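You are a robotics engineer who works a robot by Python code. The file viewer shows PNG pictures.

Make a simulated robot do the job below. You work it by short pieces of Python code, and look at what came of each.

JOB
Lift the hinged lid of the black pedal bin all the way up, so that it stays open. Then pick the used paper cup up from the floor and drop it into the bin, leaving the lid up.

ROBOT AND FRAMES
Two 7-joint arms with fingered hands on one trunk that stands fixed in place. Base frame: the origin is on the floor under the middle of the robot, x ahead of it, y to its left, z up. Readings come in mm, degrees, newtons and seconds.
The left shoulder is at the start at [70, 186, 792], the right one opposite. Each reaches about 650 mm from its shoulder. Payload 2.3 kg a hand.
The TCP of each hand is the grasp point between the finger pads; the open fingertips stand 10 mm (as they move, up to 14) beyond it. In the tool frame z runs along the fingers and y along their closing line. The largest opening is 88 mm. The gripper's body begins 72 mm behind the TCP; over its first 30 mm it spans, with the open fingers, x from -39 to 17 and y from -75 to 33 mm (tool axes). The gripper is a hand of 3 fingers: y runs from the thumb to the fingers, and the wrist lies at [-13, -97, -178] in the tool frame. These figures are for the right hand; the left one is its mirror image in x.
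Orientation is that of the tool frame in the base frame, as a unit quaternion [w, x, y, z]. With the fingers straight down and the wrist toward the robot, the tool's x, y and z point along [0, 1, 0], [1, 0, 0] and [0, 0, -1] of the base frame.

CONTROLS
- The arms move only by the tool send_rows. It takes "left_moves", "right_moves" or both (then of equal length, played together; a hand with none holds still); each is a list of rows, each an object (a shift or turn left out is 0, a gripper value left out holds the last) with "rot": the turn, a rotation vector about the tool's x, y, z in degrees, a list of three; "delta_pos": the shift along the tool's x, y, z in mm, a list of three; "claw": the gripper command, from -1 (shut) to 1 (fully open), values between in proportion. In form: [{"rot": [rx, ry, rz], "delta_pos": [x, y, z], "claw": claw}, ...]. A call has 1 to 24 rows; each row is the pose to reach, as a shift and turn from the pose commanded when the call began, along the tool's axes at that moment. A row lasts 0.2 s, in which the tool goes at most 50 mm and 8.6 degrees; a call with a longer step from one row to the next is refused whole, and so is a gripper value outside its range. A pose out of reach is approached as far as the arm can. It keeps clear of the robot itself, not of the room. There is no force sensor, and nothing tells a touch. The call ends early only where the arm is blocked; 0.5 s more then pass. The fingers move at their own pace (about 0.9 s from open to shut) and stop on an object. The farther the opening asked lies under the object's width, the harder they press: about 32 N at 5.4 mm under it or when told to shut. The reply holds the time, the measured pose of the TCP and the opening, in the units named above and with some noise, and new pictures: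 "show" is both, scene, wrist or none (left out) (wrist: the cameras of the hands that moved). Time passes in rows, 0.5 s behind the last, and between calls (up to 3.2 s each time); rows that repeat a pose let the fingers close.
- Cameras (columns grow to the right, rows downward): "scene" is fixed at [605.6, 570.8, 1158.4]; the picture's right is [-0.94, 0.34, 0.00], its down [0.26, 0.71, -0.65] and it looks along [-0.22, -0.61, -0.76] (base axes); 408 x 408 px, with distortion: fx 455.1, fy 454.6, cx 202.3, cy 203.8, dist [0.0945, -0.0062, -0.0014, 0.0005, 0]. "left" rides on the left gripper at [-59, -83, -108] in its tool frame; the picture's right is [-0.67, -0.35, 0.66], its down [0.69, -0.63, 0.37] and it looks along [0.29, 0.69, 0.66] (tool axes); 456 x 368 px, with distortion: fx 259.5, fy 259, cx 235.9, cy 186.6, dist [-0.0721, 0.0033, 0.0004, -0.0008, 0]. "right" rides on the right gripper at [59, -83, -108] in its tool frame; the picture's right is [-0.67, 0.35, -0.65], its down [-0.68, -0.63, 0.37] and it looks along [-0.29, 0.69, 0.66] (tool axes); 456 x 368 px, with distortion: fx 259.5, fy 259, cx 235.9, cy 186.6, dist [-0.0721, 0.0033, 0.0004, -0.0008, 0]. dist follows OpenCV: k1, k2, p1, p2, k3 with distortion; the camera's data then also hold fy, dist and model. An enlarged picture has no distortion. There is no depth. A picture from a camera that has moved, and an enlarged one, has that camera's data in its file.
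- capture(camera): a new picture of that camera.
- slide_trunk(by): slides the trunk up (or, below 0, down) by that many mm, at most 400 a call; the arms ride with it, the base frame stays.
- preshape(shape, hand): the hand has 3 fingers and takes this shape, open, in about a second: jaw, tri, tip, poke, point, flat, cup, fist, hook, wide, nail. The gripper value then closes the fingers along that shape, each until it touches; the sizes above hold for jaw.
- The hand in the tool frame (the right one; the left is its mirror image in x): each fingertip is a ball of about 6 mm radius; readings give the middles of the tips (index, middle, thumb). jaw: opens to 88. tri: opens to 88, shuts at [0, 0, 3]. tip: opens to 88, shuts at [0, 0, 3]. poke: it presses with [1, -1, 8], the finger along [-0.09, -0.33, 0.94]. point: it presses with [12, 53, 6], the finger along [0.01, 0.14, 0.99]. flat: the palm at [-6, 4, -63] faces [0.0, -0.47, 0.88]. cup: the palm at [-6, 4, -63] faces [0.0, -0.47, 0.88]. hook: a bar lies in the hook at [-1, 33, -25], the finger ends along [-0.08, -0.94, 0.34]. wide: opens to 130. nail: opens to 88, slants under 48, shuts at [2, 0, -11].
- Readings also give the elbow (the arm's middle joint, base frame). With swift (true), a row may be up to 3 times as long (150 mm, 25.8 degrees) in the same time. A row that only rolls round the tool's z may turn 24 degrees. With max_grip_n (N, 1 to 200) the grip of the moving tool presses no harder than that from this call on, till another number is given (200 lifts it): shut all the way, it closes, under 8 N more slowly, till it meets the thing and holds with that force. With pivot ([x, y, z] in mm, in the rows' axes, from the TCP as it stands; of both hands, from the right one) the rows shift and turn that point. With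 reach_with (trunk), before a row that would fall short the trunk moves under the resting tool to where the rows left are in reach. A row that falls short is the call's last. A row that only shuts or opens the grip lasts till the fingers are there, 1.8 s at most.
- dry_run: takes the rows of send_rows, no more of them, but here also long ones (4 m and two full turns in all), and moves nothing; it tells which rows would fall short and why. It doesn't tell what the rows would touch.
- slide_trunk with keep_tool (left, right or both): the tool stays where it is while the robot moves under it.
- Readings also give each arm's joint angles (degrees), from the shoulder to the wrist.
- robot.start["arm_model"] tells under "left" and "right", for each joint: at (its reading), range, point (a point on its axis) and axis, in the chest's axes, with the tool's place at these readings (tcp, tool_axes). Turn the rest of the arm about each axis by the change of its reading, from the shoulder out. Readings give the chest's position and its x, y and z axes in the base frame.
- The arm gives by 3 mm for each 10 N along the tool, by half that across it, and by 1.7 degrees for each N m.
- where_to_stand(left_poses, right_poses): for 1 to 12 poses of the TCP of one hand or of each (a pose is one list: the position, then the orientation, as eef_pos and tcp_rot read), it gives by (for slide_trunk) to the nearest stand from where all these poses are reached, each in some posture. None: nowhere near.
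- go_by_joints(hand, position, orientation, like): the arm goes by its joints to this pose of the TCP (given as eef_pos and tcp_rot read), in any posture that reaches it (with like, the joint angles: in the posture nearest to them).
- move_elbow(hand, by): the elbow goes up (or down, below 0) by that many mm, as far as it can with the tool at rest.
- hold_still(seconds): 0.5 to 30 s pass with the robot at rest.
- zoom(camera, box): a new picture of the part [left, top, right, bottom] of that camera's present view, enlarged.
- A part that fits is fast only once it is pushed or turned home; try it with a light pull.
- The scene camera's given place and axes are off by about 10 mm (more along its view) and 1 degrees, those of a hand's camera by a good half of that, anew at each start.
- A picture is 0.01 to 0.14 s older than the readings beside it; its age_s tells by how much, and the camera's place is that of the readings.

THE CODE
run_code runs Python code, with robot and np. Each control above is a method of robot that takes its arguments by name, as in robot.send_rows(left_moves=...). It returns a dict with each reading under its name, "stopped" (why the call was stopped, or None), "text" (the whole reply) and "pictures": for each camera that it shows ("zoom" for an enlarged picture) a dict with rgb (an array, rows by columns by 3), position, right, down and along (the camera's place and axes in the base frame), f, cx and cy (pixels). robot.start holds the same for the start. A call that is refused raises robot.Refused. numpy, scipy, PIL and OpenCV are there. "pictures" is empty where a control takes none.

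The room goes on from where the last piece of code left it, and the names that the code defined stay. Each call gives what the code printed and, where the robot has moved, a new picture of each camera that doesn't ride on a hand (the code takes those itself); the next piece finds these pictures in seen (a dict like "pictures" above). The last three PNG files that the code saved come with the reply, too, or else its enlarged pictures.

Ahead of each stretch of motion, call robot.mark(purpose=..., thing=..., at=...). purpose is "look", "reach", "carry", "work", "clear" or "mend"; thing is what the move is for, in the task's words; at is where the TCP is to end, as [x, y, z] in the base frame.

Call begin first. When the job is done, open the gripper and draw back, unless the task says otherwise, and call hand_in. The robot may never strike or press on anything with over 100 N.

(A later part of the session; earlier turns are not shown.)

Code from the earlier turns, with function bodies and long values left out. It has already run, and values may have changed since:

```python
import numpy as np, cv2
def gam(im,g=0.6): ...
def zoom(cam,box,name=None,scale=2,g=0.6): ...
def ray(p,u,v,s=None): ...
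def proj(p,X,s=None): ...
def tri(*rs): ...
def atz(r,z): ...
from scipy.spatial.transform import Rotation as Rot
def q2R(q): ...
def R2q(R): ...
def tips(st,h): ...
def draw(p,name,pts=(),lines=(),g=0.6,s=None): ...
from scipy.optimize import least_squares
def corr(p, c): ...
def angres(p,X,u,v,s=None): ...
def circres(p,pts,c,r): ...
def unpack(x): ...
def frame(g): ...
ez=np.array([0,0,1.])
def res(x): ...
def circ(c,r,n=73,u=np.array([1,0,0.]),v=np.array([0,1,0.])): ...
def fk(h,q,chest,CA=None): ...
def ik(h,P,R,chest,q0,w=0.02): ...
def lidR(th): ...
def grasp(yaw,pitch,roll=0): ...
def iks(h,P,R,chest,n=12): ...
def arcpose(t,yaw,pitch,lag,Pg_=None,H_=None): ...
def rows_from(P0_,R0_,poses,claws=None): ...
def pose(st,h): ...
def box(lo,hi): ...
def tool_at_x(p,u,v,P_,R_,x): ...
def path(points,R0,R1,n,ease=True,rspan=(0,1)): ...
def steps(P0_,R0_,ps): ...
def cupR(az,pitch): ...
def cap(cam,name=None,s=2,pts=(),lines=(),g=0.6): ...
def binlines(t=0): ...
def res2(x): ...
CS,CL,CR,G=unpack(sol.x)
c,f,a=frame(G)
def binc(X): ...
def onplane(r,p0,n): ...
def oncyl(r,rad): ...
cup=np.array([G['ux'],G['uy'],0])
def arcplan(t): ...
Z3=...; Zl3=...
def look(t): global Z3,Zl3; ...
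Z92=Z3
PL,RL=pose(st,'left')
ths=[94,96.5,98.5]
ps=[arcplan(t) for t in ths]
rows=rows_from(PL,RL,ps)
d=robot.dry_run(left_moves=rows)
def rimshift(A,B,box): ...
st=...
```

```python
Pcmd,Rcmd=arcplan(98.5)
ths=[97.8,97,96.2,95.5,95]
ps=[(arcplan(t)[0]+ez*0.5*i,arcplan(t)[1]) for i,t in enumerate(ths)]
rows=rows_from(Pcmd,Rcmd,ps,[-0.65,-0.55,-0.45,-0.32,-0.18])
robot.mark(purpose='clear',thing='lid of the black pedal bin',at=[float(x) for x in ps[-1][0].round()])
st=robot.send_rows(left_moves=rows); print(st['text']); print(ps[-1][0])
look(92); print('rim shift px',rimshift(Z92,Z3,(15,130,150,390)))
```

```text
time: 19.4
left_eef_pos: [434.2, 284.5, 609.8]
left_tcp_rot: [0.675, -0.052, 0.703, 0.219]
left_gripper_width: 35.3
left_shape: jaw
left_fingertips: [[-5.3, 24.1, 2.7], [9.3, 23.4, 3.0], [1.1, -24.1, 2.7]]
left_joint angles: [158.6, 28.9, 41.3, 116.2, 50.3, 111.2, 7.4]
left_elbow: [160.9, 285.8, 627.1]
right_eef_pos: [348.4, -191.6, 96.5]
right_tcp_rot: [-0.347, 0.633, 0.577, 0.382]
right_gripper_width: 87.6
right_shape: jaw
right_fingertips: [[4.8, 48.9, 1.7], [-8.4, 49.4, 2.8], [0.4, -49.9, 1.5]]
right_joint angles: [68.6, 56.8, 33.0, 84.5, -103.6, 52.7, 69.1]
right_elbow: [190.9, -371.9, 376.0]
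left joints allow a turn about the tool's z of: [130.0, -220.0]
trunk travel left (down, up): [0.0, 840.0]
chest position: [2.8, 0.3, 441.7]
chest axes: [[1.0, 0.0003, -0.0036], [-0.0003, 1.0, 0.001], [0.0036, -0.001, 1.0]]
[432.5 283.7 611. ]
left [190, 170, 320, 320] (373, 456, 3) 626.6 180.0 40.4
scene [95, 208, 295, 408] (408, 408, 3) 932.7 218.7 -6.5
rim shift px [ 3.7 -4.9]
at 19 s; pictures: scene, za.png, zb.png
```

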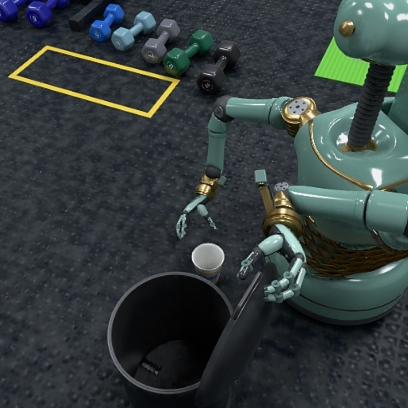

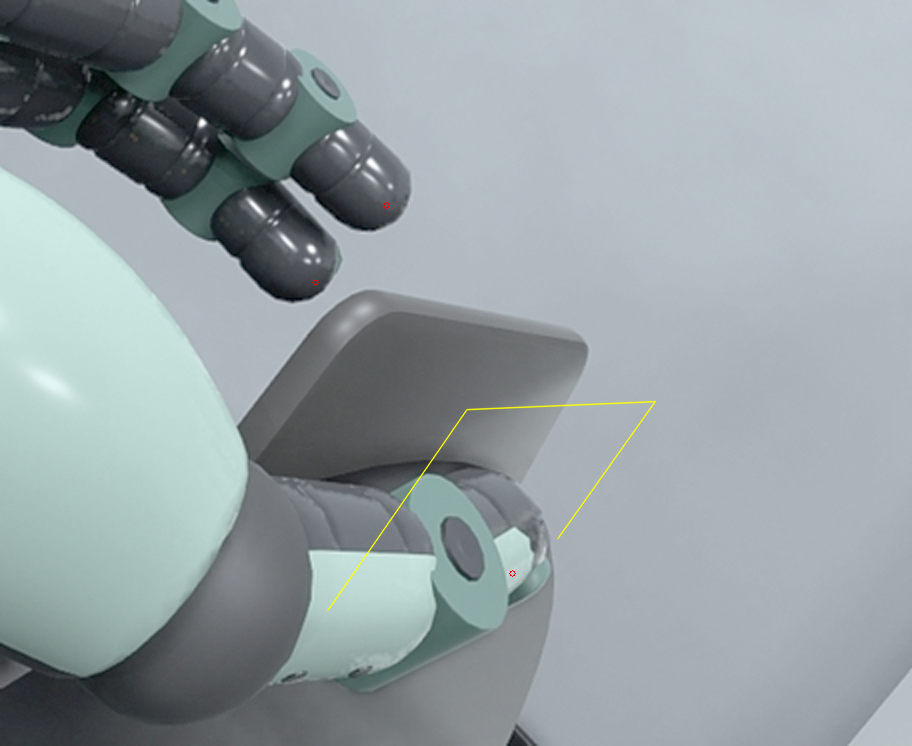

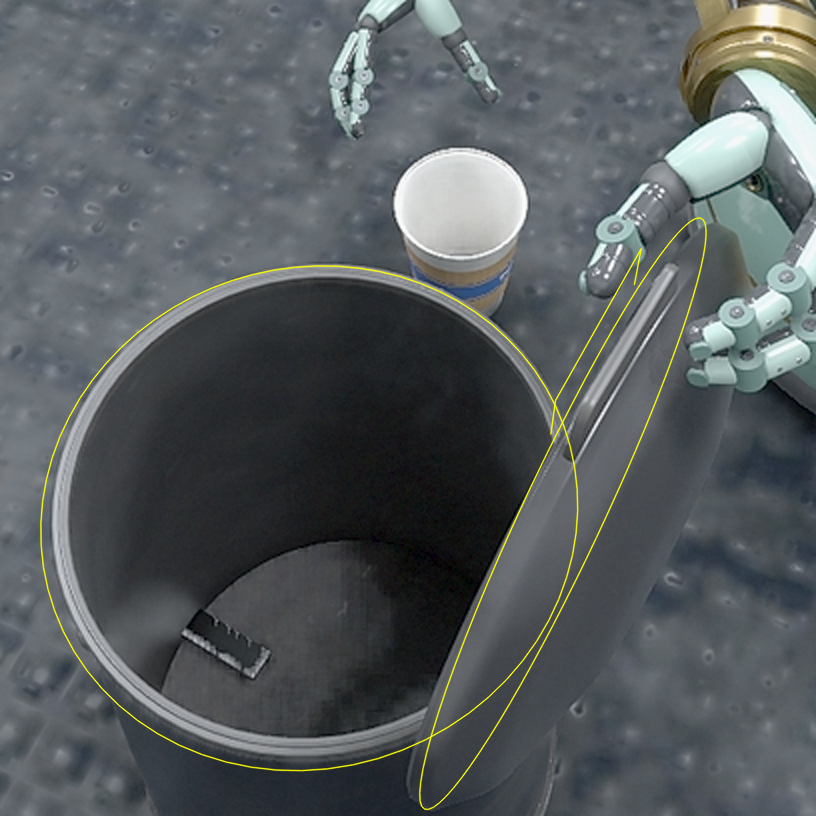

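```python
zs=corr(Z3,CS); zl=corr(Zl3,CL)
A,e=tri(ray(zs,674,264),ray(zl,372,298)); print('A',binc(A),e)
B,e=tri(ray(zs,572,422),ray(zl,593,343)); print('B',binc(B),e)
def fitcirc(p,pts,z):
    X=np.array([atz(ray(p,*q),z) for q in pts])[:,:2]
    s=least_squares(lambda v:np.linalg.norm(X-v[:2],axis=1)-v[2],[540,179,120]); return s.x
def rimedge(Z,cen,angs,r0=100,r1=135):
    p=corr(Z,CS); g=cv2.GaussianBlur(cv2.cvtColor(Z['rgb'],cv2.COLOR_RGB2GRAY).astype(np.float32),(0,0),0.6); out=[]
    from scipy.ndimage import map_coordinates
    for t in np.radians(angs):
        rr=np.arange(r0,r1,0.25); X=cen+np.outer(rr,f*np.cos(t)+a*np.sin(t))+ez*350
        uv=proj(p,X,1); v=map_coordinates(g,[uv[:,1],uv[:,0]],order=1); k=np.argmax(np.diff(v)); out.append(X[k,:2])
    X=np.array(out); s=least_squares(lambda v:np.linalg.norm(X-v[:2],axis=1)-v[2],[540,179,115],loss='soft_l1',f_scale=0.3); return s.x
r92=rimedge(Z92,c,range(-120,90,8)); rnow=rimedge(Z3,c,range(-120,90,8)); print(r92,rnow)
c2=c+np.r_[rnow[:2]-r92[:2],0]
a2=B-A; a2[2]=0; a2/=np.linalg.norm(a2); print('yaw change',np.degrees(np.arctan2(np.cross(a,a2)[2],a@a2)))
f2=np.cross(a2,ez); M=(A+B)/2; H2=c2-f2*122+ez*351; v=M-H2
print('lid angle',np.degrees(np.arctan2(v[2],v@f2))-np.degrees(np.arctan2(G['tz']-351,G['tf']+122)),np.hypot(v[2],v@f2),v@a2)
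R4=cap('right','zc.png',lines=[circ(c+ez*2,G['rb']),circ(c2+ez*2,G['rb'])])
zoom('scene',[175,255,300,408],'za.png');
```

```text
A [-149.5  -32.4  618.5] [1. 1.]
B [-146.1   37.2  617.1] [2.2 2.2]
[541.1 179.6 115.3] [537.1 176.6 115.5]
yaw change -2.796987899929913
lid angle 94.60010239259812 268.03611063221894 0.26953693503874787
scene [175, 255, 300, 408] (408, 408, 3) 1237.2 108.8 -138.9
at 19 s; pictures: zc.png, za.png
```

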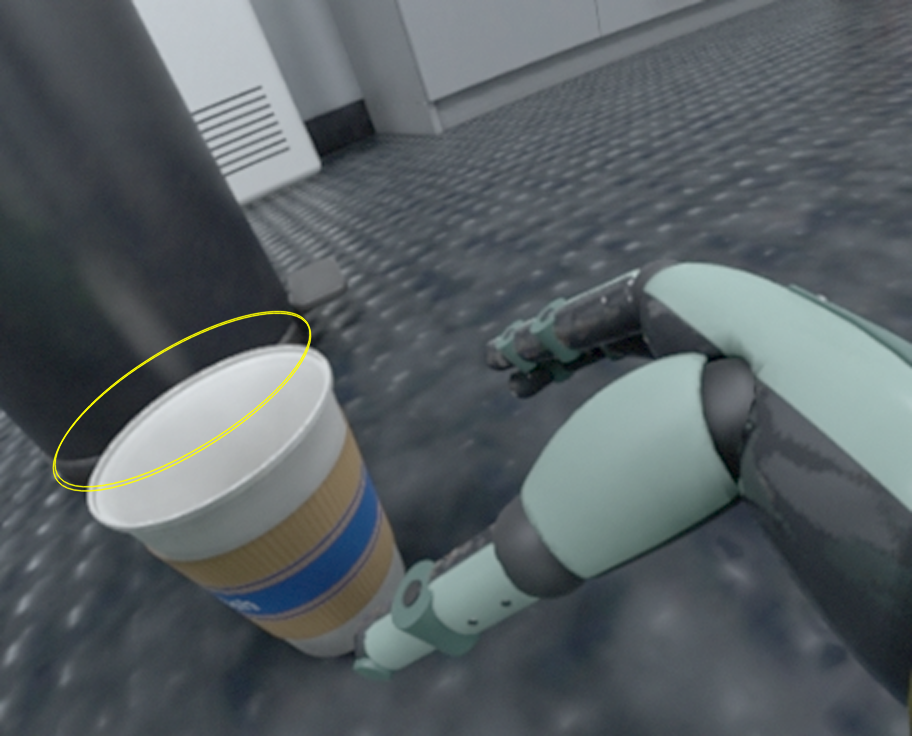

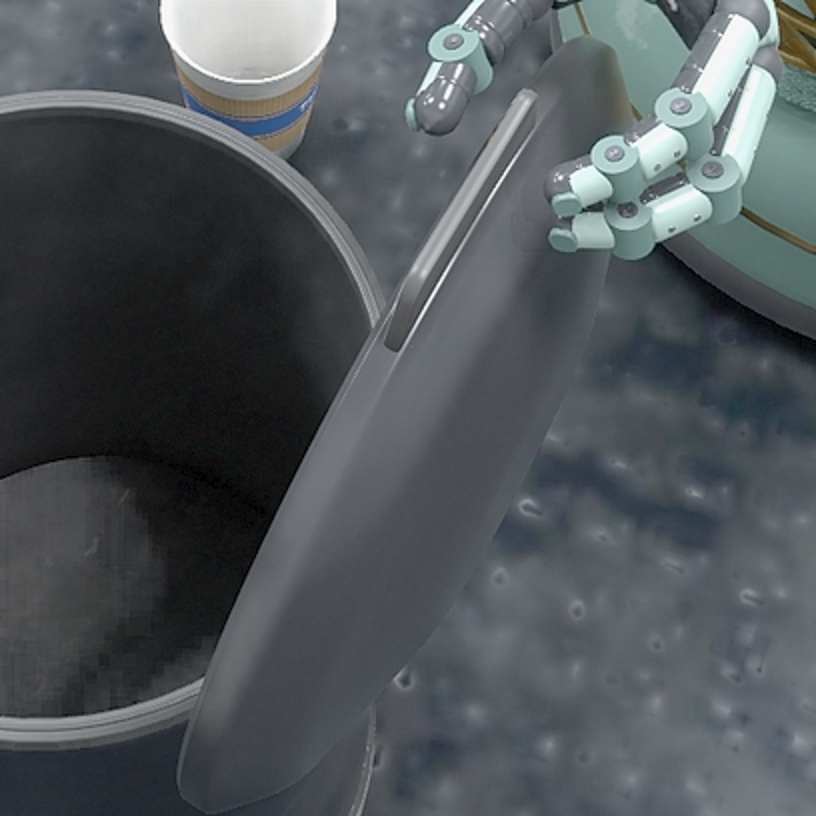

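```python
PL,RL=pose(st,'left')
Prest=np.array([352,400,650.]); Rrest=Rot.from_euler('z',4,degrees=True).as_matrix()@RL
n=9
lp=path([PL,PL+ez*36-a*20,PL+ez*58-a*30-f*45,Prest],RL,Rrest,n)
print(steps(PL,RL,lp))
q=np.array(st['left_joint angles']); ch=np.array(st['chest position'])
for P,R in lp:
    q,e=ik('left',P,R,ch,q,w=0.05)
    print(binc(P),'thumb',binc(P+R@[0,-28,3]),'thenar',binc(P+R@[0,-27,-50]),'W',binc(P+R@[13,-97,-178]),round(e,1),q)
rows=rows_from(PL,RL,lp,[-0.1,0]+[None]*(n-2))
d=robot.dry_run(left_moves=rows); print(d['text'])
```

```text
(np.float64(29.716921856168362), np.float64(0.5555555555555588))
[-147.   -19.   620.3] thumb [-120.1  -24.3  613.6] thenar [-137.1  -74.6  613.5] W [-114.1 -216.   583.4] 0.0 [159.3  27.9  42.3 114.2  51.3 110.8   5.3]
[-146.7  -29.8  639.7] thumb [-119.8  -34.9  633.1] thenar [-136.4  -85.3  632.9] W [-112.2 -226.6  602.8] 0.0 [161.7  26.5  44.3 111.9  53.6 111.    1.6]
[-161.9  -39.5  657.5] thumb [-135.   -44.4  650.9] thenar [-151.1  -94.9  650.8] W [-125.6 -235.9  620.6] 0.0 [166.3  28.2  44.9 112.7  54.8 111.1  -2.5]
[-189.8  -43.2  667.1] thumb [-162.8  -47.8  660.4] thenar [-178.5  -98.5  660.3] W [-151.6 -239.3  630.2] 11.5 [167.   36.8  49.  114.5  48.8 112.  -10.8]
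[-218.   -39.8  669.3] thumb [-191.   -44.2  662.7] thenar [-206.1  -95.   662.6] W [-177.8 -235.5  632.5] 18.3 [167.   48.4  53.8 118.6  40.5 112.  -20.7]
[-243.5  -30.4  666. ] thumb [-216.5  -34.5  659.4] thenar [-231.1  -85.5  659.3] W [-201.5 -225.7  629.2] 16.8 [167.   57.5  56.  122.3  34.1 112.  -27.4]
[-267.4  -17.   658.9] thumb [-240.3  -20.9  652.3] thenar [-254.4  -72.   652.2] W [-223.5 -211.9  622.1] 10.7 [167.   64.2  56.  124.4  28.9 112.  -31.6]
[-282.7   -6.9  653.1] thumb [-255.6  -10.5  646.4] thenar [-269.5  -61.7  646.3] W [-237.6 -201.5  616.2] 5.2 [167.   67.8  55.4 125.2  25.9 112.  -33.4]
[-290.4   -1.7  650. ] thumb [-263.2   -5.2  643.4] thenar [-276.9  -56.5  643.3] W [-244.6 -196.1  613.1] 2.1 [167.   69.4  55.  125.4  24.4 112.  -34.2]
left hand would fall short: row 5, 6, 7 (row 5: joint 1, 6 at its end (1 is at the shoulder); short by 14.0 mm and 0.0 degrees; another posture of the arm reaches the last pose; with reach_with the robot looks for a place from which the rows are in reach)
left fingertips at the last pose, as now bent (base frame): [[344.0, 420.0, 661.0], [343.0, 423.0, 648.0], [363.0, 379.0, 644.0]]
at 19 s; pictures: scene
```

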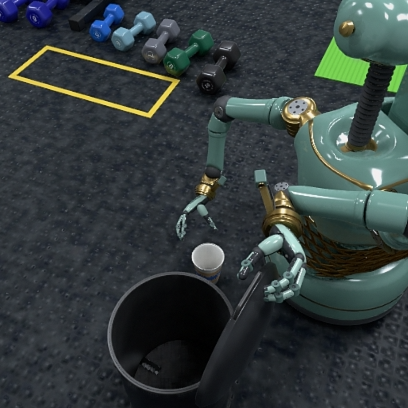

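```python
def liddist(X):
    # distance to the open lid, taken as a disc 35 mm thick plus its tab
    t=np.radians(94.6); u=f2*np.cos(t)+ez*np.sin(t); nrm=-f2*np.sin(t)+ez*np.cos(t)
    v=X-(H2+u*122); r=np.hypot(v@u,v@a2); h=v@nrm
    d1=np.hypot(max(r-125,0),max(-h,h-(35 if r<100 else 35-(min(r,125)-100)),0))
    d2=np.linalg.norm([max(v@u-146,120-v@u,0),max(abs(v@a2)-36,0),max(abs(h-5)-2,0)])
    return min(d1,d2)
HS=[([0,-27,3],7),([0,-27,-45],13),([0,-25,-65],16),([9,27,3],7),([-5,27,3],7),([12,32,-33],10),([15,20,-72],11),([25,-10,-90],16),([25,-50,-125],20),([13,-80,-155],36),([13,-97,-178],36)]
for yaw,pit,Prest in [(-14,14,[352,395,645]),(-10,20,[345,400,640])]:
    Prest=np.array(Prest,float)
    Rrest=Rot.from_euler('z',yaw,degrees=True).as_matrix()@Rot.from_rotvec(-f*np.radians(pit)).as_matrix()@RL
    lp=path([PL,PL+ez*32-a*14,PL+ez*50-a*20-f*45,Prest],RL,Rrest,n)
    print(steps(PL,RL,lp),Rrest[:,2])
    q=np.array(st['left_joint angles'])
    for P,R in lp:
        q,e=ik('left',P,R,ch,q,w=0.05)
        print(binc(P),np.array([liddist(P+R@np.array(s))-r for s,r in HS]).round(),round(e,1),q)
    rows=rows_from(PL,RL,lp,[-0.1,0]+[None]*(n-2))
    d=robot.dry_run(left_moves=rows); print(d['text'])
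```

```text
(np.float64(27.950323909847032), np.float64(2.746430333792748)) [ 1.   0.1 -0.2]
[-147.2  -17.6  620. ] [19. 21. 27. 15. 16. 28. 42. 26. 44. 64. 87.] 0.0 [159.9  28.8  42.3 114.6  51.3 109.6   4.4]
[-147.6  -25.6  638.3] [ 23.  34.  48.  21.  30.  34.  57.  46.  65.  83. 105.] 0.0 [163.3  29.4  44.6 113.   53.7 107.5  -1. ]
[-163.5  -31.9  653.1] [ 24.  47.  61.  42.  50.  56.  77.  70.  85. 101. 122.] 0.0 [167.   35.   48.1 114.3  53.8 106.9  -8.7]
[-190.6  -33.3  659.5] [ 32.  61.  76.  67.  73.  83. 101.  94. 103. 115. 135.] 0.0 [167.   45.6  55.8 117.5  49.9 109.5 -19.3]
[-217.6  -30.3  660.3] [ 48.  77.  92.  91.  95. 109. 124. 116. 120. 128. 146.] 0.0 [167.   55.1  61.8 119.8  47.5 109.8 -29. ]
[-242.   -23.8  657.3] [ 67.  93. 108. 113. 115. 131. 145. 136. 136. 140. 157.] 0.0 [167.   63.2  66.2 120.8  46.3 108.3 -37.6]
[-264.7  -14.9  651.8] [ 86. 110. 124. 133. 134. 152. 165. 154. 152. 152. 167.] 0.0 [167.   70.4  69.7 120.6  46.  105.9 -45.7]
[-279.3   -8.3  647.3] [100. 122. 135. 147. 146. 166. 178. 166. 164. 161. 175.] 0.0 [167.   74.7  71.7 119.9  46.2 104.  -50.9]
[-286.5   -4.9  645. ] [107. 129. 141. 154. 153. 173. 185. 172. 170. 166. 180.] 0.0 [167.   76.6  72.6 119.3  46.4 102.9 -53.5]
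every row is in reach
left fingertips at the last pose, as now bent (base frame): [[353.0, 417.0, 654.0], [350.0, 419.0, 640.0], [355.0, 371.0, 640.0]]
(np.float64(29.491996301008253), np.float64(3.1024868923208198)) [ 0.9  0.2 -0.3]
[-147.1  -17.9  620.4] [19. 22. 28. 15. 17. 28. 42. 27. 45. 65. 88.] 0.0 [159.9  28.7  42.6 114.2  51.8 109.6   4. ]
[-147.9  -26.1  639.3] [ 23.  35.  49.  22.  31.  35.  58.  49.  68.  86. 109.] 0.0 [163.3  29.   45.2 111.8  55.  107.7  -2.1]
[-165.8  -32.1  654.1] [ 25.  48.  63.  45.  52.  59.  79.  74.  89. 106. 127.] 0.0 [167.   34.3  48.8 112.3  56.  107.5 -10.4]
[-194.7  -33.1  659.9] [ 34.  63.  78.  71.  76.  87. 105.  99. 108. 120. 140.] 0.0 [167.   44.4  56.6 114.7  52.8 110.8 -21.1]
[-222.7  -30.2  659.7] [ 52.  80.  95.  96.  99. 113. 128. 121. 125. 133. 152.] 0.0 [167.   53.   62.6 116.3  50.9 112.  -30.6]
[-248.2  -24.1  655.5] [ 71.  97. 111. 119. 120. 136. 149. 140. 141. 145. 162.] 0.0 [167.   60.4  66.9 116.8  50.  111.8 -39. ]
[-271.9  -16.1  648.4] [ 92. 114. 128. 140. 140. 158. 170. 158. 157. 156. 172.] 0.0 [167.   66.8  70.3 116.4  49.6 110.9 -46.8]
[-287.3  -10.1  642.9] [106. 127. 139. 155. 153. 173. 183. 170. 168. 165. 180.] 0.0 [167.   70.7  72.2 115.6  49.6 110.  -51.9]
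[-294.9   -7.   640. ] [113. 133. 145. 162. 160. 180. 190. 177. 174. 169. 184.] 0.0 [167.   72.5  73.1 115.   49.7 109.5 -54.4]
every row is in reach
left fingertips at the last pose, as now bent (base frame): [[345.0, 423.0, 647.0], [340.0, 424.0, 634.0], [349.0, 376.0, 636.0]]
at 19 s; pictures: scene
```

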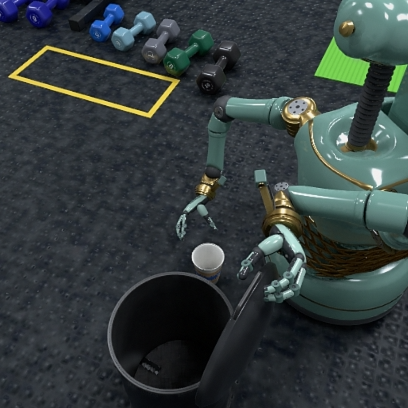

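```python
Prest=np.array([352,395,645.])
Rrest=Rot.from_euler('z',-14,degrees=True).as_matrix()@Rot.from_rotvec(-f*np.radians(14)).as_matrix()@RL
lp=path([PL,PL+ez*34-a*14,PL+ez*53-a*20-f*45,Prest],RL,Rrest,n)
rows=rows_from(PL,RL,lp,[-0.1,0]+[None]*(n-2))
d=robot.dry_run(left_moves=rows); print(d['text'])
if d['text'].startswith('every'):
    Zb4=Z3
    robot.mark(purpose='clear',thing='lid of the black pedal bin',at=[float(x) for x in Prest])
    st=robot.send_rows(left_moves=rows); print(st['text'])
    Z3=zoom('scene',[95,208,295,408],'zb.png'); print('rim',rimshift(Zb4,Z3,(15,130,150,390)),'lid',rimshift(Zb4,Z3,(260,200,320,330)))
    R5=cap('right','zc.png',lines=binlines()[2:]+[circ(cup,30)],g=0.8)
    L5=cap('left','za.png')
```

```text
every row is in reach
left fingertips at the last pose, as now bent (base frame): [[353.0, 417.0, 654.0], [350.0, 419.0, 640.0], [355.0, 371.0, 640.0]]
time: 21.6
left_eef_pos: [351.0, 394.5, 644.3]
left_tcp_rot: [0.617, 0.013, 0.781, 0.094]
left_gripper_width: 42.9
left_shape: jaw
left_fingertips: [[-5.1, 27.3, 2.7], [9.5, 27.9, 3.2], [0.2, -28.4, 2.5]]
left_joint angles: [168.1, 76.8, 72.0, 120.2, 46.7, 103.4, -53.3]
left_elbow: [90.8, 403.0, 512.9]
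right_eef_pos: [348.5, -191.3, 96.8]
right_tcp_rot: [-0.346, 0.632, 0.579, 0.382]
right_gripper_width: 87.6
right_shape: jaw
right_fingertips: [[4.8, 48.9, 1.7], [-8.4, 49.4, 2.8], [0.4, -49.9, 1.5]]
right_joint angles: [68.7, 56.8, 32.9, 84.6, -103.6, 52.5, 69.1]
right_elbow: [189.3, -372.0, 371.7]
left joints allow a turn about the tool's z of: [90.0, -260.0]
trunk travel left (down, up): [0.0, 840.0]
chest position: [2.5, 0.8, 441.2]
chest axes: [[1.0, 0.0, -0.0028], [0.0, 1.0, -0.0002], [0.0028, 0.0002, 1.0]]
scene [95, 208, 295, 408] (408, 408, 3) 932.7 218.7 -6.5
rim [-0. -0.] lid [ 0. -0.]
at 22 s; pictures: scene, zb.png, zc.png, za.png
```

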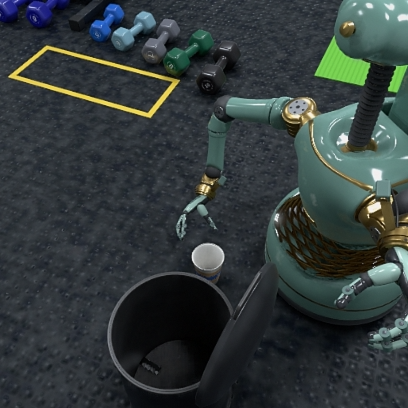

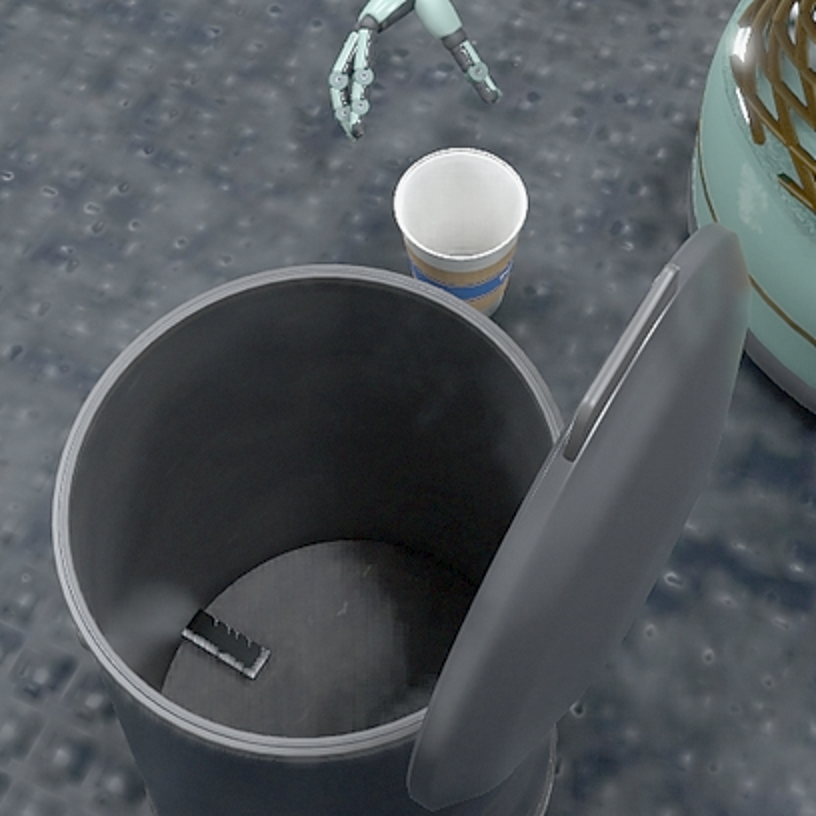

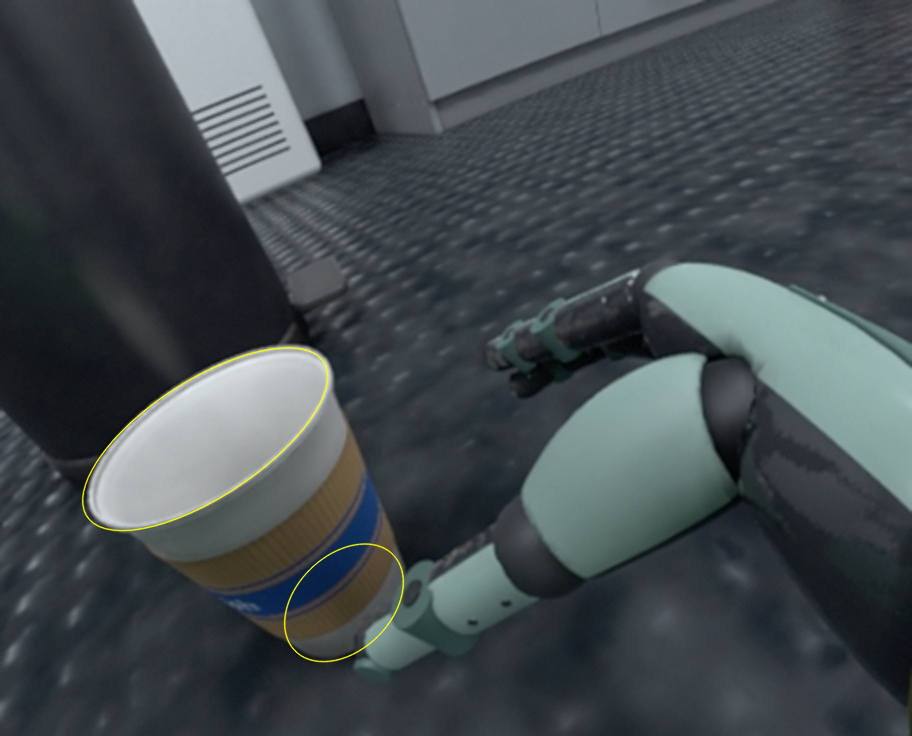

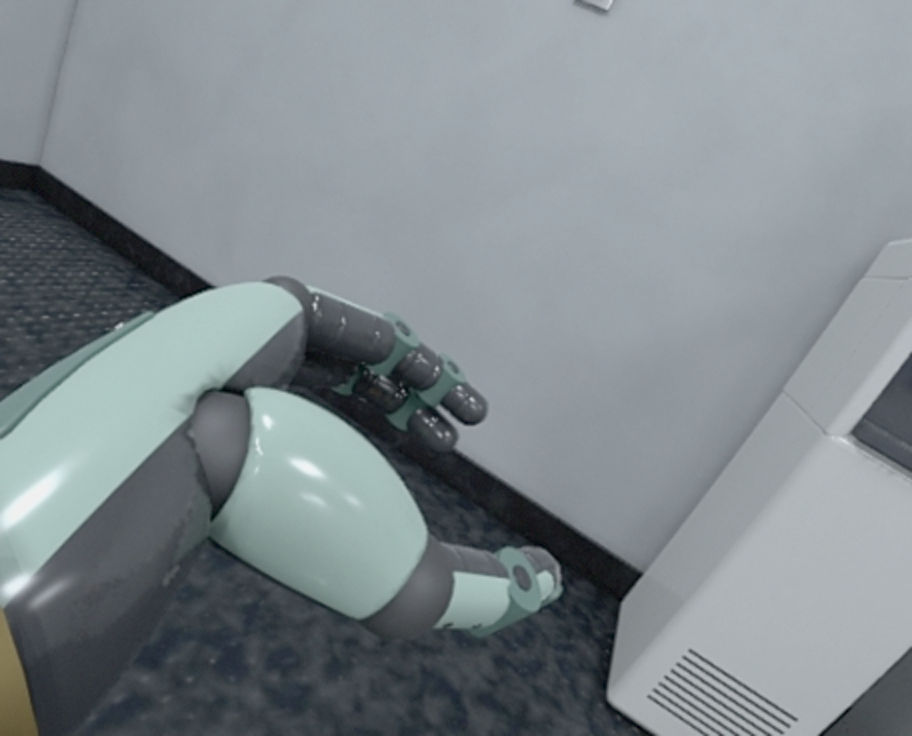

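```python
Rc=cupR(85,20); zh=np.array([np.cos(np.radians(85)),np.sin(np.radians(85)),0])
Pc=cup+ez*46-zh*1
PR,RR=pose(st,'right')
Pd=c2+f2*8-a2*8+ez*397; Rd=cupR(70,20)
rp=path([PR,Pc-zh*45+ez*18,Pc],RR,Rc,6)
cp=path([Pc,Pc+[4,4,90],[405,-35,335],[465,65,425],Pd+[-22,-32,22],Pd],Rc,Rd,18,rspan=(0.15,1))
print(steps(PR,RR,rp),steps(Pc,Rc,cp))
for P,R in cp: print(P,'r',np.linalg.norm((P-c2)[:2]).round(),'cup bottom',(P[2]-46).round())
d=robot.dry_run(right_moves=rows_from(PR,RR,rp+cp)); print(d['text'])
if d['text'].startswith('every'):
    robot.mark(purpose='reach',thing='used paper cup',at=[float(x) for x in Pc.round()])
    st=robot.preshape(shape='wide',hand='right')
    PR,RR=pose(st,'right'); print(st['right_gripper_width'],st['right_fingertips'])
    rows=rows_from(PR,RR,rp+[rp[-1]],[1,1,1,0.85,0.7,0.5,-1])
    st=robot.send_rows(right_moves=rows,max_grip_n=6); print(st['text'])
    R6=cap('right','za.png',g=0.8); zoom('scene',[160,205,250,295],'zb.png',g=0.8)
```

```text
(np.float64(25.373167484978737), np.float64(1.8975933814340533)) (np.float64(37.048321110118124), np.float64(1.0893246187363945))
[357.  -97.9  60.3] r 327.0 cup bottom 14.0
[357.9 -97.1  88.8] r 326.0 cup bottom 43.0
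[359.8 -95.2 124.3] r 323.0 cup bottom 78.0
[363.1 -91.8 159.6] r 319.0 cup bottom 114.0
[368.1 -86.4 194.6] r 312.0 cup bottom 149.0
[374.6 -78.8 229. ] r 302.0 cup bottom 183.0
[382.5 -68.7 262.5] r 289.0 cup bottom 217.0
[391.6 -55.9 295. ] r 273.0 cup bottom 249.0
[401.9 -40.1 326.3] r 254.0 cup bottom 280.0
[413.2 -21.1 356. ] r 232.0 cup bottom 310.0
[425.8   1.  382.9] r 207.0 cup bottom 337.0
[440.3  25.8 405.1] r 178.0 cup bottom 359.0
[457.1  53.  420.8] r 146.0 cup bottom 375.0
[476.7  82.1 428.2] r 111.0 cup bottom 382.0
[497.7 111.6 426.5] r 75.0 cup bottom 380.0
[517.4 139.4 415.3] r 41.0 cup bottom 369.0
[529.1 156.4 403.5] r 21.0 cup bottom 357.0
[534.7 164.7 397. ] r 11.0 cup bottom 351.0
every row is in reach
right fingertips at the last pose, as now bent (base frame): [[581.0, 152.0, 402.0], [581.0, 148.0, 388.0], [487.0, 183.0, 398.0]]
119.0 [[5.0, 68.9, -8.0], [-8.1, 70.0, -10.0], [-0.6, -70.0, -11.7]]
time: 26.1
left_eef_pos: [351.3, 395.0, 644.2]
left_tcp_rot: [0.617, 0.012, 0.781, 0.094]
left_gripper_width: 42.9
left_shape: jaw
left_fingertips: [[-5.1, 27.3, 2.7], [9.5, 27.9, 3.2], [0.2, -28.4, 2.5]]
left_joint angles: [168.1, 76.8, 72.0, 120.4, 46.6, 103.4, -53.1]
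left_elbow: [90.9, 403.4, 512.9]
right_eef_pos: [358.4, -98.3, 45.5]
right_tcp_rot: [-0.387, 0.604, 0.554, 0.422]
right_gripper_width: 68.7
right_shape: wide
right_fingertips: [[5.1, 37.9, 3.3], [-10.3, 36.6, 3.0], [1.1, -43.2, 3.2]]
right_joint angles: [49.1, 34.3, 43.8, 65.0, -93.9, 58.6, 69.7]
right_elbow: [206.8, -301.9, 298.7]
right joints allow a turn about the tool's z of: [140.0, -20.0]
trunk travel left (down, up): [0.0, 840.0]
chest position: [1.5, 0.1, 441.8]
chest axes: [[1.0, 0.0, -0.0029], [0.0, 1.0, -0.001], [0.0029, 0.001, 1.0]]
scene [160, 205, 250, 295] (408, 408, 3) 2064.6 191.7 -5.3
at 26 s; pictures: scene, za.png, zb.png
```

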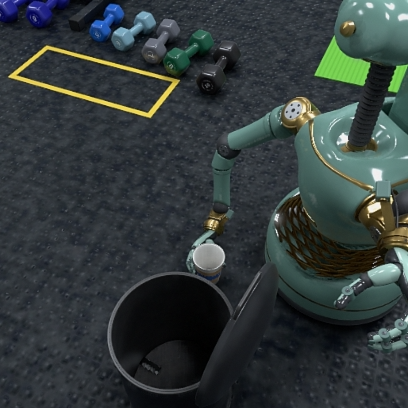

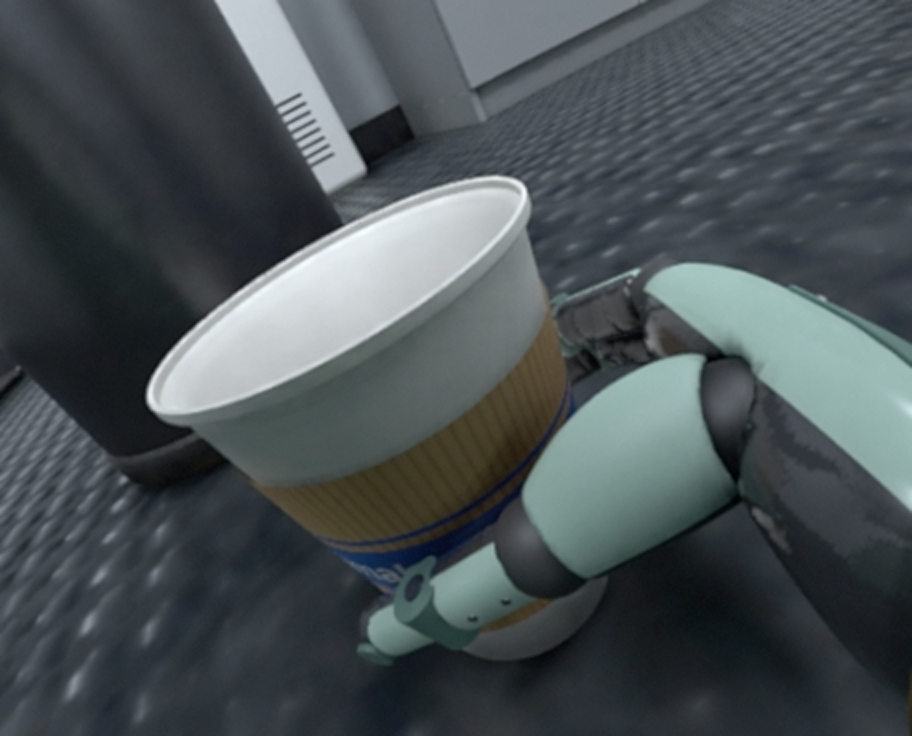

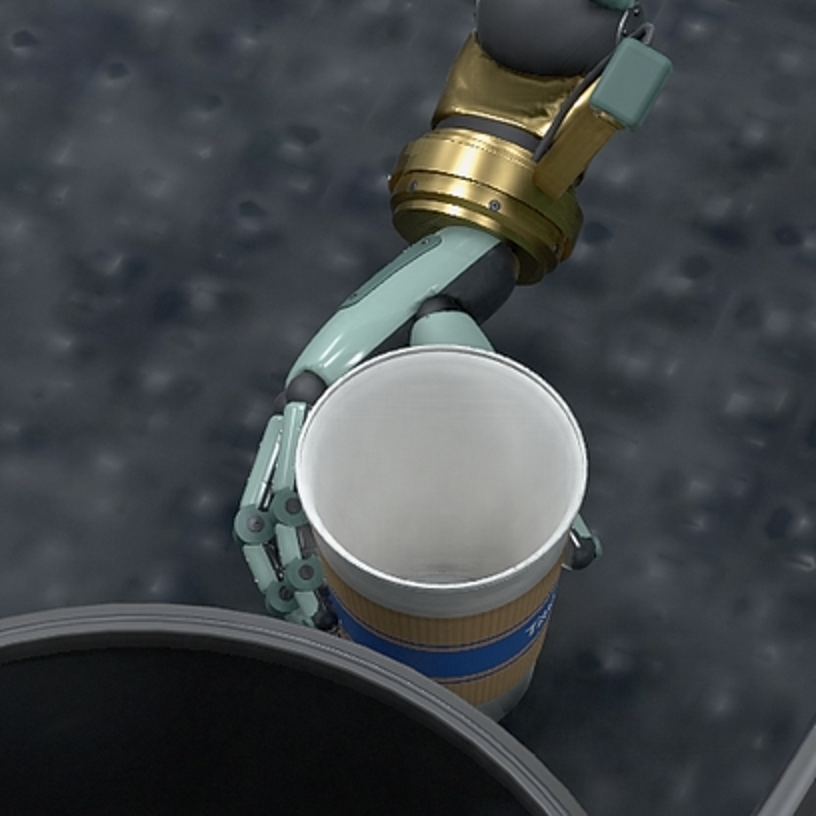

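```python
PR,RR=pose(st,'right')
cp=path([PR,PR+[3,3,90],[402,-40,340],[462,60,428],Pd+[-22,-32,22],Pd],RR,Rd,18,rspan=(0.15,1))
print(steps(PR,RR,cp))
rows=rows_from(PR,RR,cp)
d=robot.dry_run(right_moves=rows); print(d['text'])
if d['text'].startswith('every'):
    robot.mark(purpose='carry',thing='used paper cup',at=[float(x) for x in Pd.round()])
    st=robot.send_rows(right_moves=rows); print(st['text'])
    R7=cap('right','za.png',g=0.7,lines=[circ(c2+ez*350,115)]); Z3=zoom('scene',[95,208,295,408],'zb.png')
```

```text
(np.float64(37.574326683025525), np.float64(1.0931397122033488))
every row is in reach
right fingertips at the last pose, as now bent (base frame): [[570.0, 156.0, 402.0], [567.0, 151.0, 388.0], [493.0, 182.0, 399.0]]
time: 30.7
left_eef_pos: [352.1, 394.2, 645.0]
left_tcp_rot: [0.617, 0.012, 0.781, 0.094]
left_gripper_width: 42.9
left_shape: jaw
left_fingertips: [[-5.1, 27.3, 2.7], [9.5, 27.9, 3.2], [0.2, -28.4, 2.5]]
left_joint angles: [168.2, 76.4, 72.1, 120.2, 46.8, 103.6, -53.1]
left_elbow: [93.2, 400.5, 513.6]
right_eef_pos: [531.8, 164.4, 396.7]
right_tcp_rot: [-0.331, 0.673, 0.466, 0.469]
right_gripper_width: 63.2
right_shape: wide
right_fingertips: [[4.8, 34.0, 2.3], [-8.7, 32.4, 3.9], [0.3, -38.7, 2.7]]
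right_joint angles: [116.8, -9.3, 52.1, 72.9, 28.0, 31.0, 14.1]
right_elbow: [273.1, -132.5, 530.1]
right joints allow a turn about the tool's z of: [10.0, -90.0]
trunk travel left (down, up): [0.0, 840.0]
chest position: [1.5, 1.2, 441.7]
chest axes: [[1.0, 0.0, -0.0039], [0.0, 1.0, -0.0031], [0.0039, 0.0031, 1.0]]
scene [95, 208, 295, 408] (408, 408, 3) 932.7 218.7 -6.5
at 31 s; pictures: scene, za.png, zb.png
```

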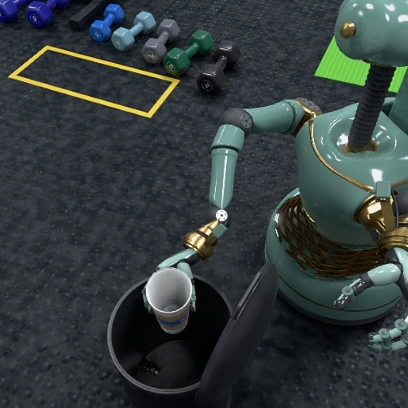

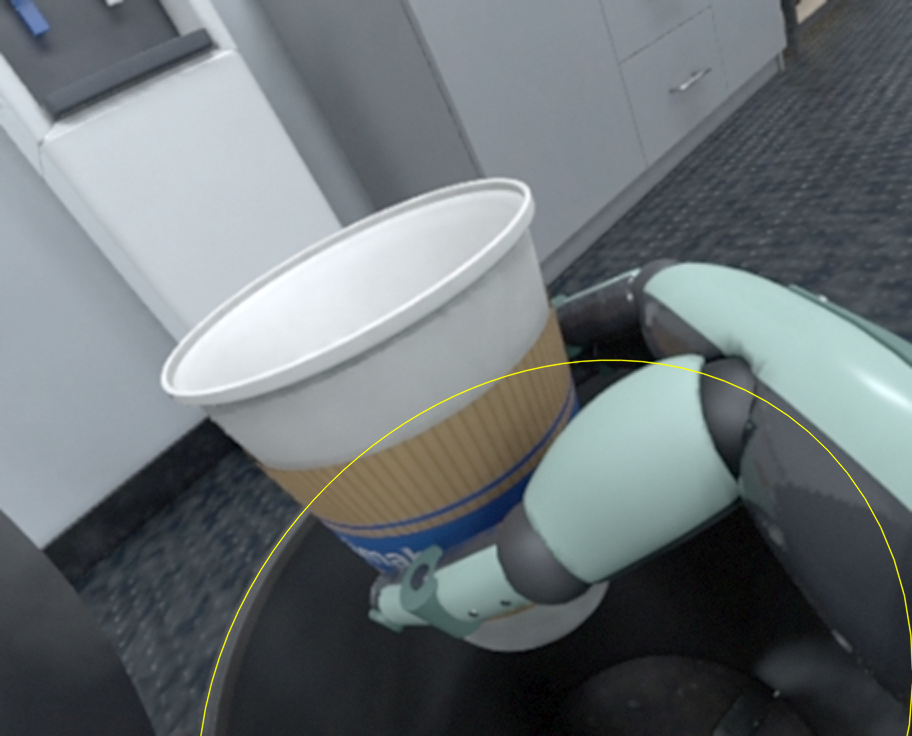

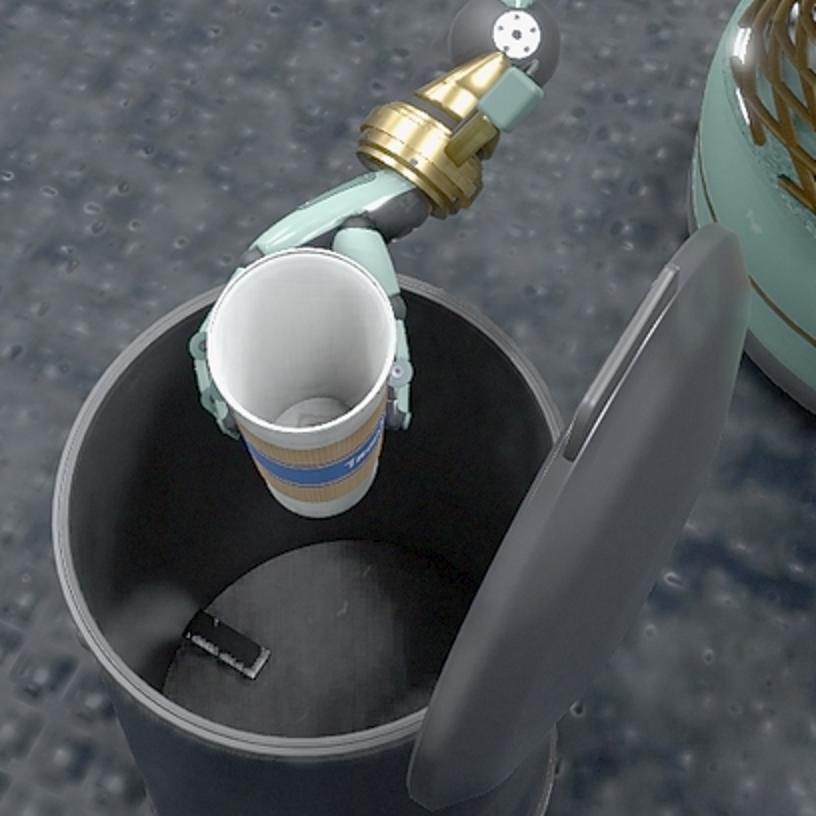

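```python
Pback=np.array([420,-70,490.])
robot.mark(purpose='clear',thing='used paper cup',at=[float(x) for x in Pback])
st=robot.send_rows(right_moves=[{'claw':1.0}]); print(st['text'])
R8=cap('right','za.png',g=0.7); Z3=zoom('scene',[95,208,295,408],'zb.png')
```

```text
time: 32.1
left_eef_pos: [352.2, 394.2, 644.9]
left_tcp_rot: [0.617, 0.012, 0.781, 0.094]
left_gripper_width: 42.9
left_shape: jaw
left_fingertips: [[-5.1, 27.3, 2.7], [9.5, 27.9, 3.2], [0.2, -28.4, 2.5]]
left_joint angles: [168.2, 76.4, 72.1, 120.2, 46.8, 103.6, -53.1]
left_elbow: [93.2, 400.5, 513.6]
right_eef_pos: [531.8, 164.5, 396.8]
right_tcp_rot: [-0.332, 0.672, 0.467, 0.469]
right_gripper_width: 129.1
right_shape: wide
right_fingertips: [[4.8, 70.2, -12.0], [-10.0, 71.2, -10.4], [0.3, -71.4, -12.8]]
right_joint angles: [116.8, -9.4, 52.1, 72.9, 28.0, 30.9, 14.1]
right_elbow: [273.9, -129.9, 530.7]
right joints allow a turn about the tool's z of: [10.0, -90.0]
trunk travel left (down, up): [0.0, 840.0]
chest position: [1.5, 1.2, 441.7]
chest axes: [[1.0, 0.0, -0.0039], [0.0, 1.0, -0.0031], [0.0039, 0.0031, 1.0]]
scene [95, 208, 295, 408] (408, 408, 3) 932.7 218.7 -6.5
at 33 s; pictures: scene, za.png, zb.png
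```

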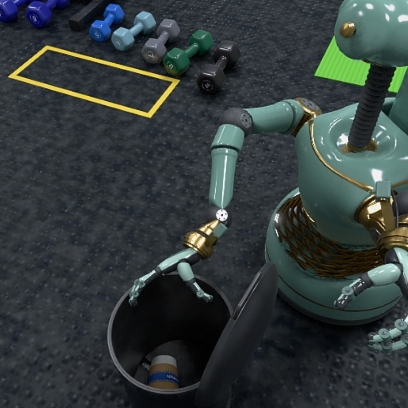

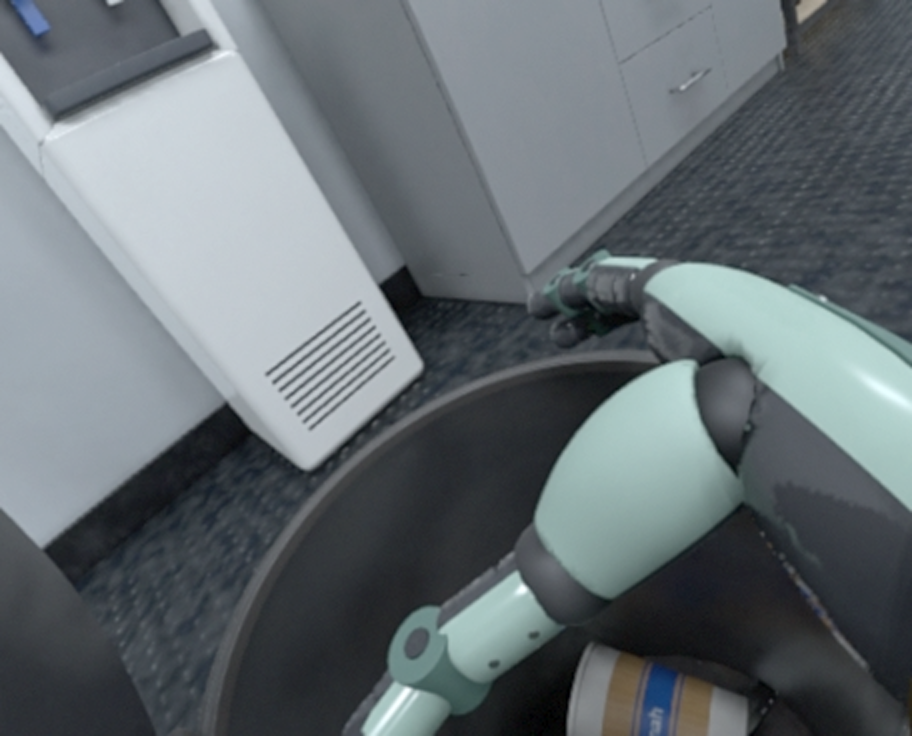

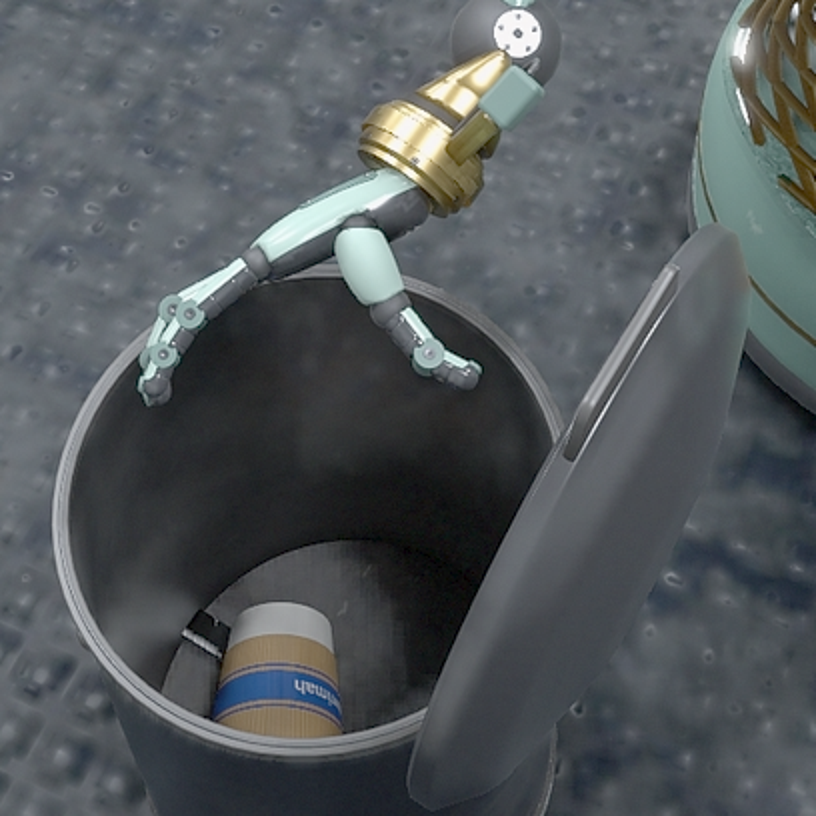

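```python
PR,RR=pose(st,'right')
Pback=np.array([460,-60,460.])
bp=path([PR,PR+[-18,-60,35],Pback],RR,cupR(62,24),9)
print(steps(PR,RR,bp))
rows=rows_from(PR,RR,bp)
d=robot.dry_run(right_moves=rows); print(d['text'])
if d['text'].startswith('every'):
    robot.mark(purpose='clear',thing='used paper cup',at=[float(x) for x in Pback])
    st=robot.send_rows(right_moves=rows); print(st['text'])
    Z3=zoom('scene',[95,208,295,408],'zb.png')
    print('rim',rimshift(Zb4,Z3,(15,200,70,390)),'lid',rimshift(Zb4,Z3,(260,200,320,330)))
```

```text
(np.float64(34.990636909481154), np.float64(1.2416030143958823))
every row is in reach
right fingertips at the last pose, as now bent (base frame): [[519.0, -101.0, 472.0], [517.0, -106.0, 457.0], [393.0, -37.0, 467.0]]
time: 35.1
left_eef_pos: [352.2, 394.2, 644.9]
left_tcp_rot: [0.617, 0.012, 0.781, 0.094]
left_gripper_width: 42.9
left_shape: jaw
left_fingertips: [[-5.1, 27.3, 2.7], [9.5, 27.9, 3.2], [0.2, -28.4, 2.5]]
left_joint angles: [168.1, 76.7, 72.0, 120.2, 46.7, 103.4, -53.2]
left_elbow: [92.5, 403.6, 511.4]
right_eef_pos: [459.8, -59.6, 462.1]
right_tcp_rot: [-0.279, 0.715, 0.436, 0.469]
right_gripper_width: 129.2
right_shape: wide
right_fingertips: [[4.5, 71.7, -11.7], [-10.0, 71.2, -10.4], [0.2, -70.8, -13.4]]
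right_joint angles: [154.3, 37.5, 35.7, 126.6, 29.3, 31.4, 6.8]
right_elbow: [169.5, -314.8, 606.1]
right joints allow a turn about the tool's z of: [20.0, -60.0]
trunk travel left (down, up): [0.0, 840.0]
chest position: [1.8, 0.9, 442.7]
chest axes: [[1.0, 0.0, -0.003], [0.0, 1.0, -0.0012], [0.003, 0.0012, 1.0]]
scene [95, 208, 295, 408] (408, 408, 3) 932.7 218.7 -6.5
rim [-0.  -0.1] lid [ 0. -0.]
at 35 s; pictures: scene, zb.png
```

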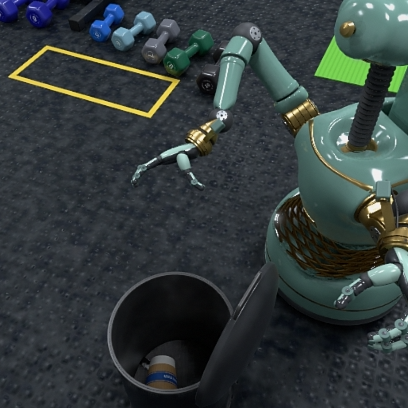

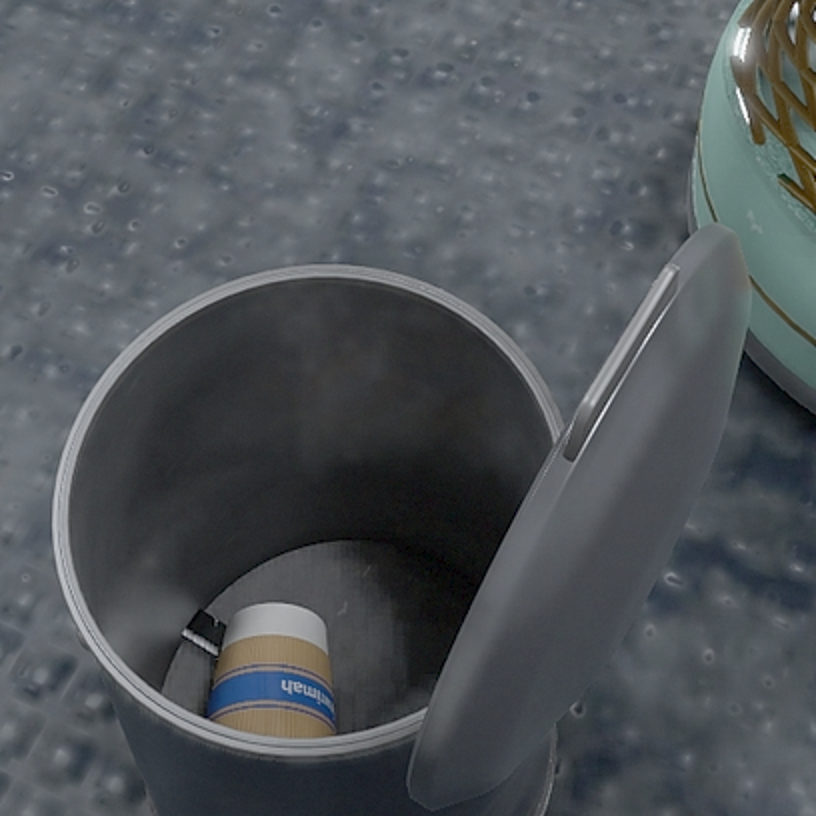

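Request:
hand_in()

```text
Handed in.
```

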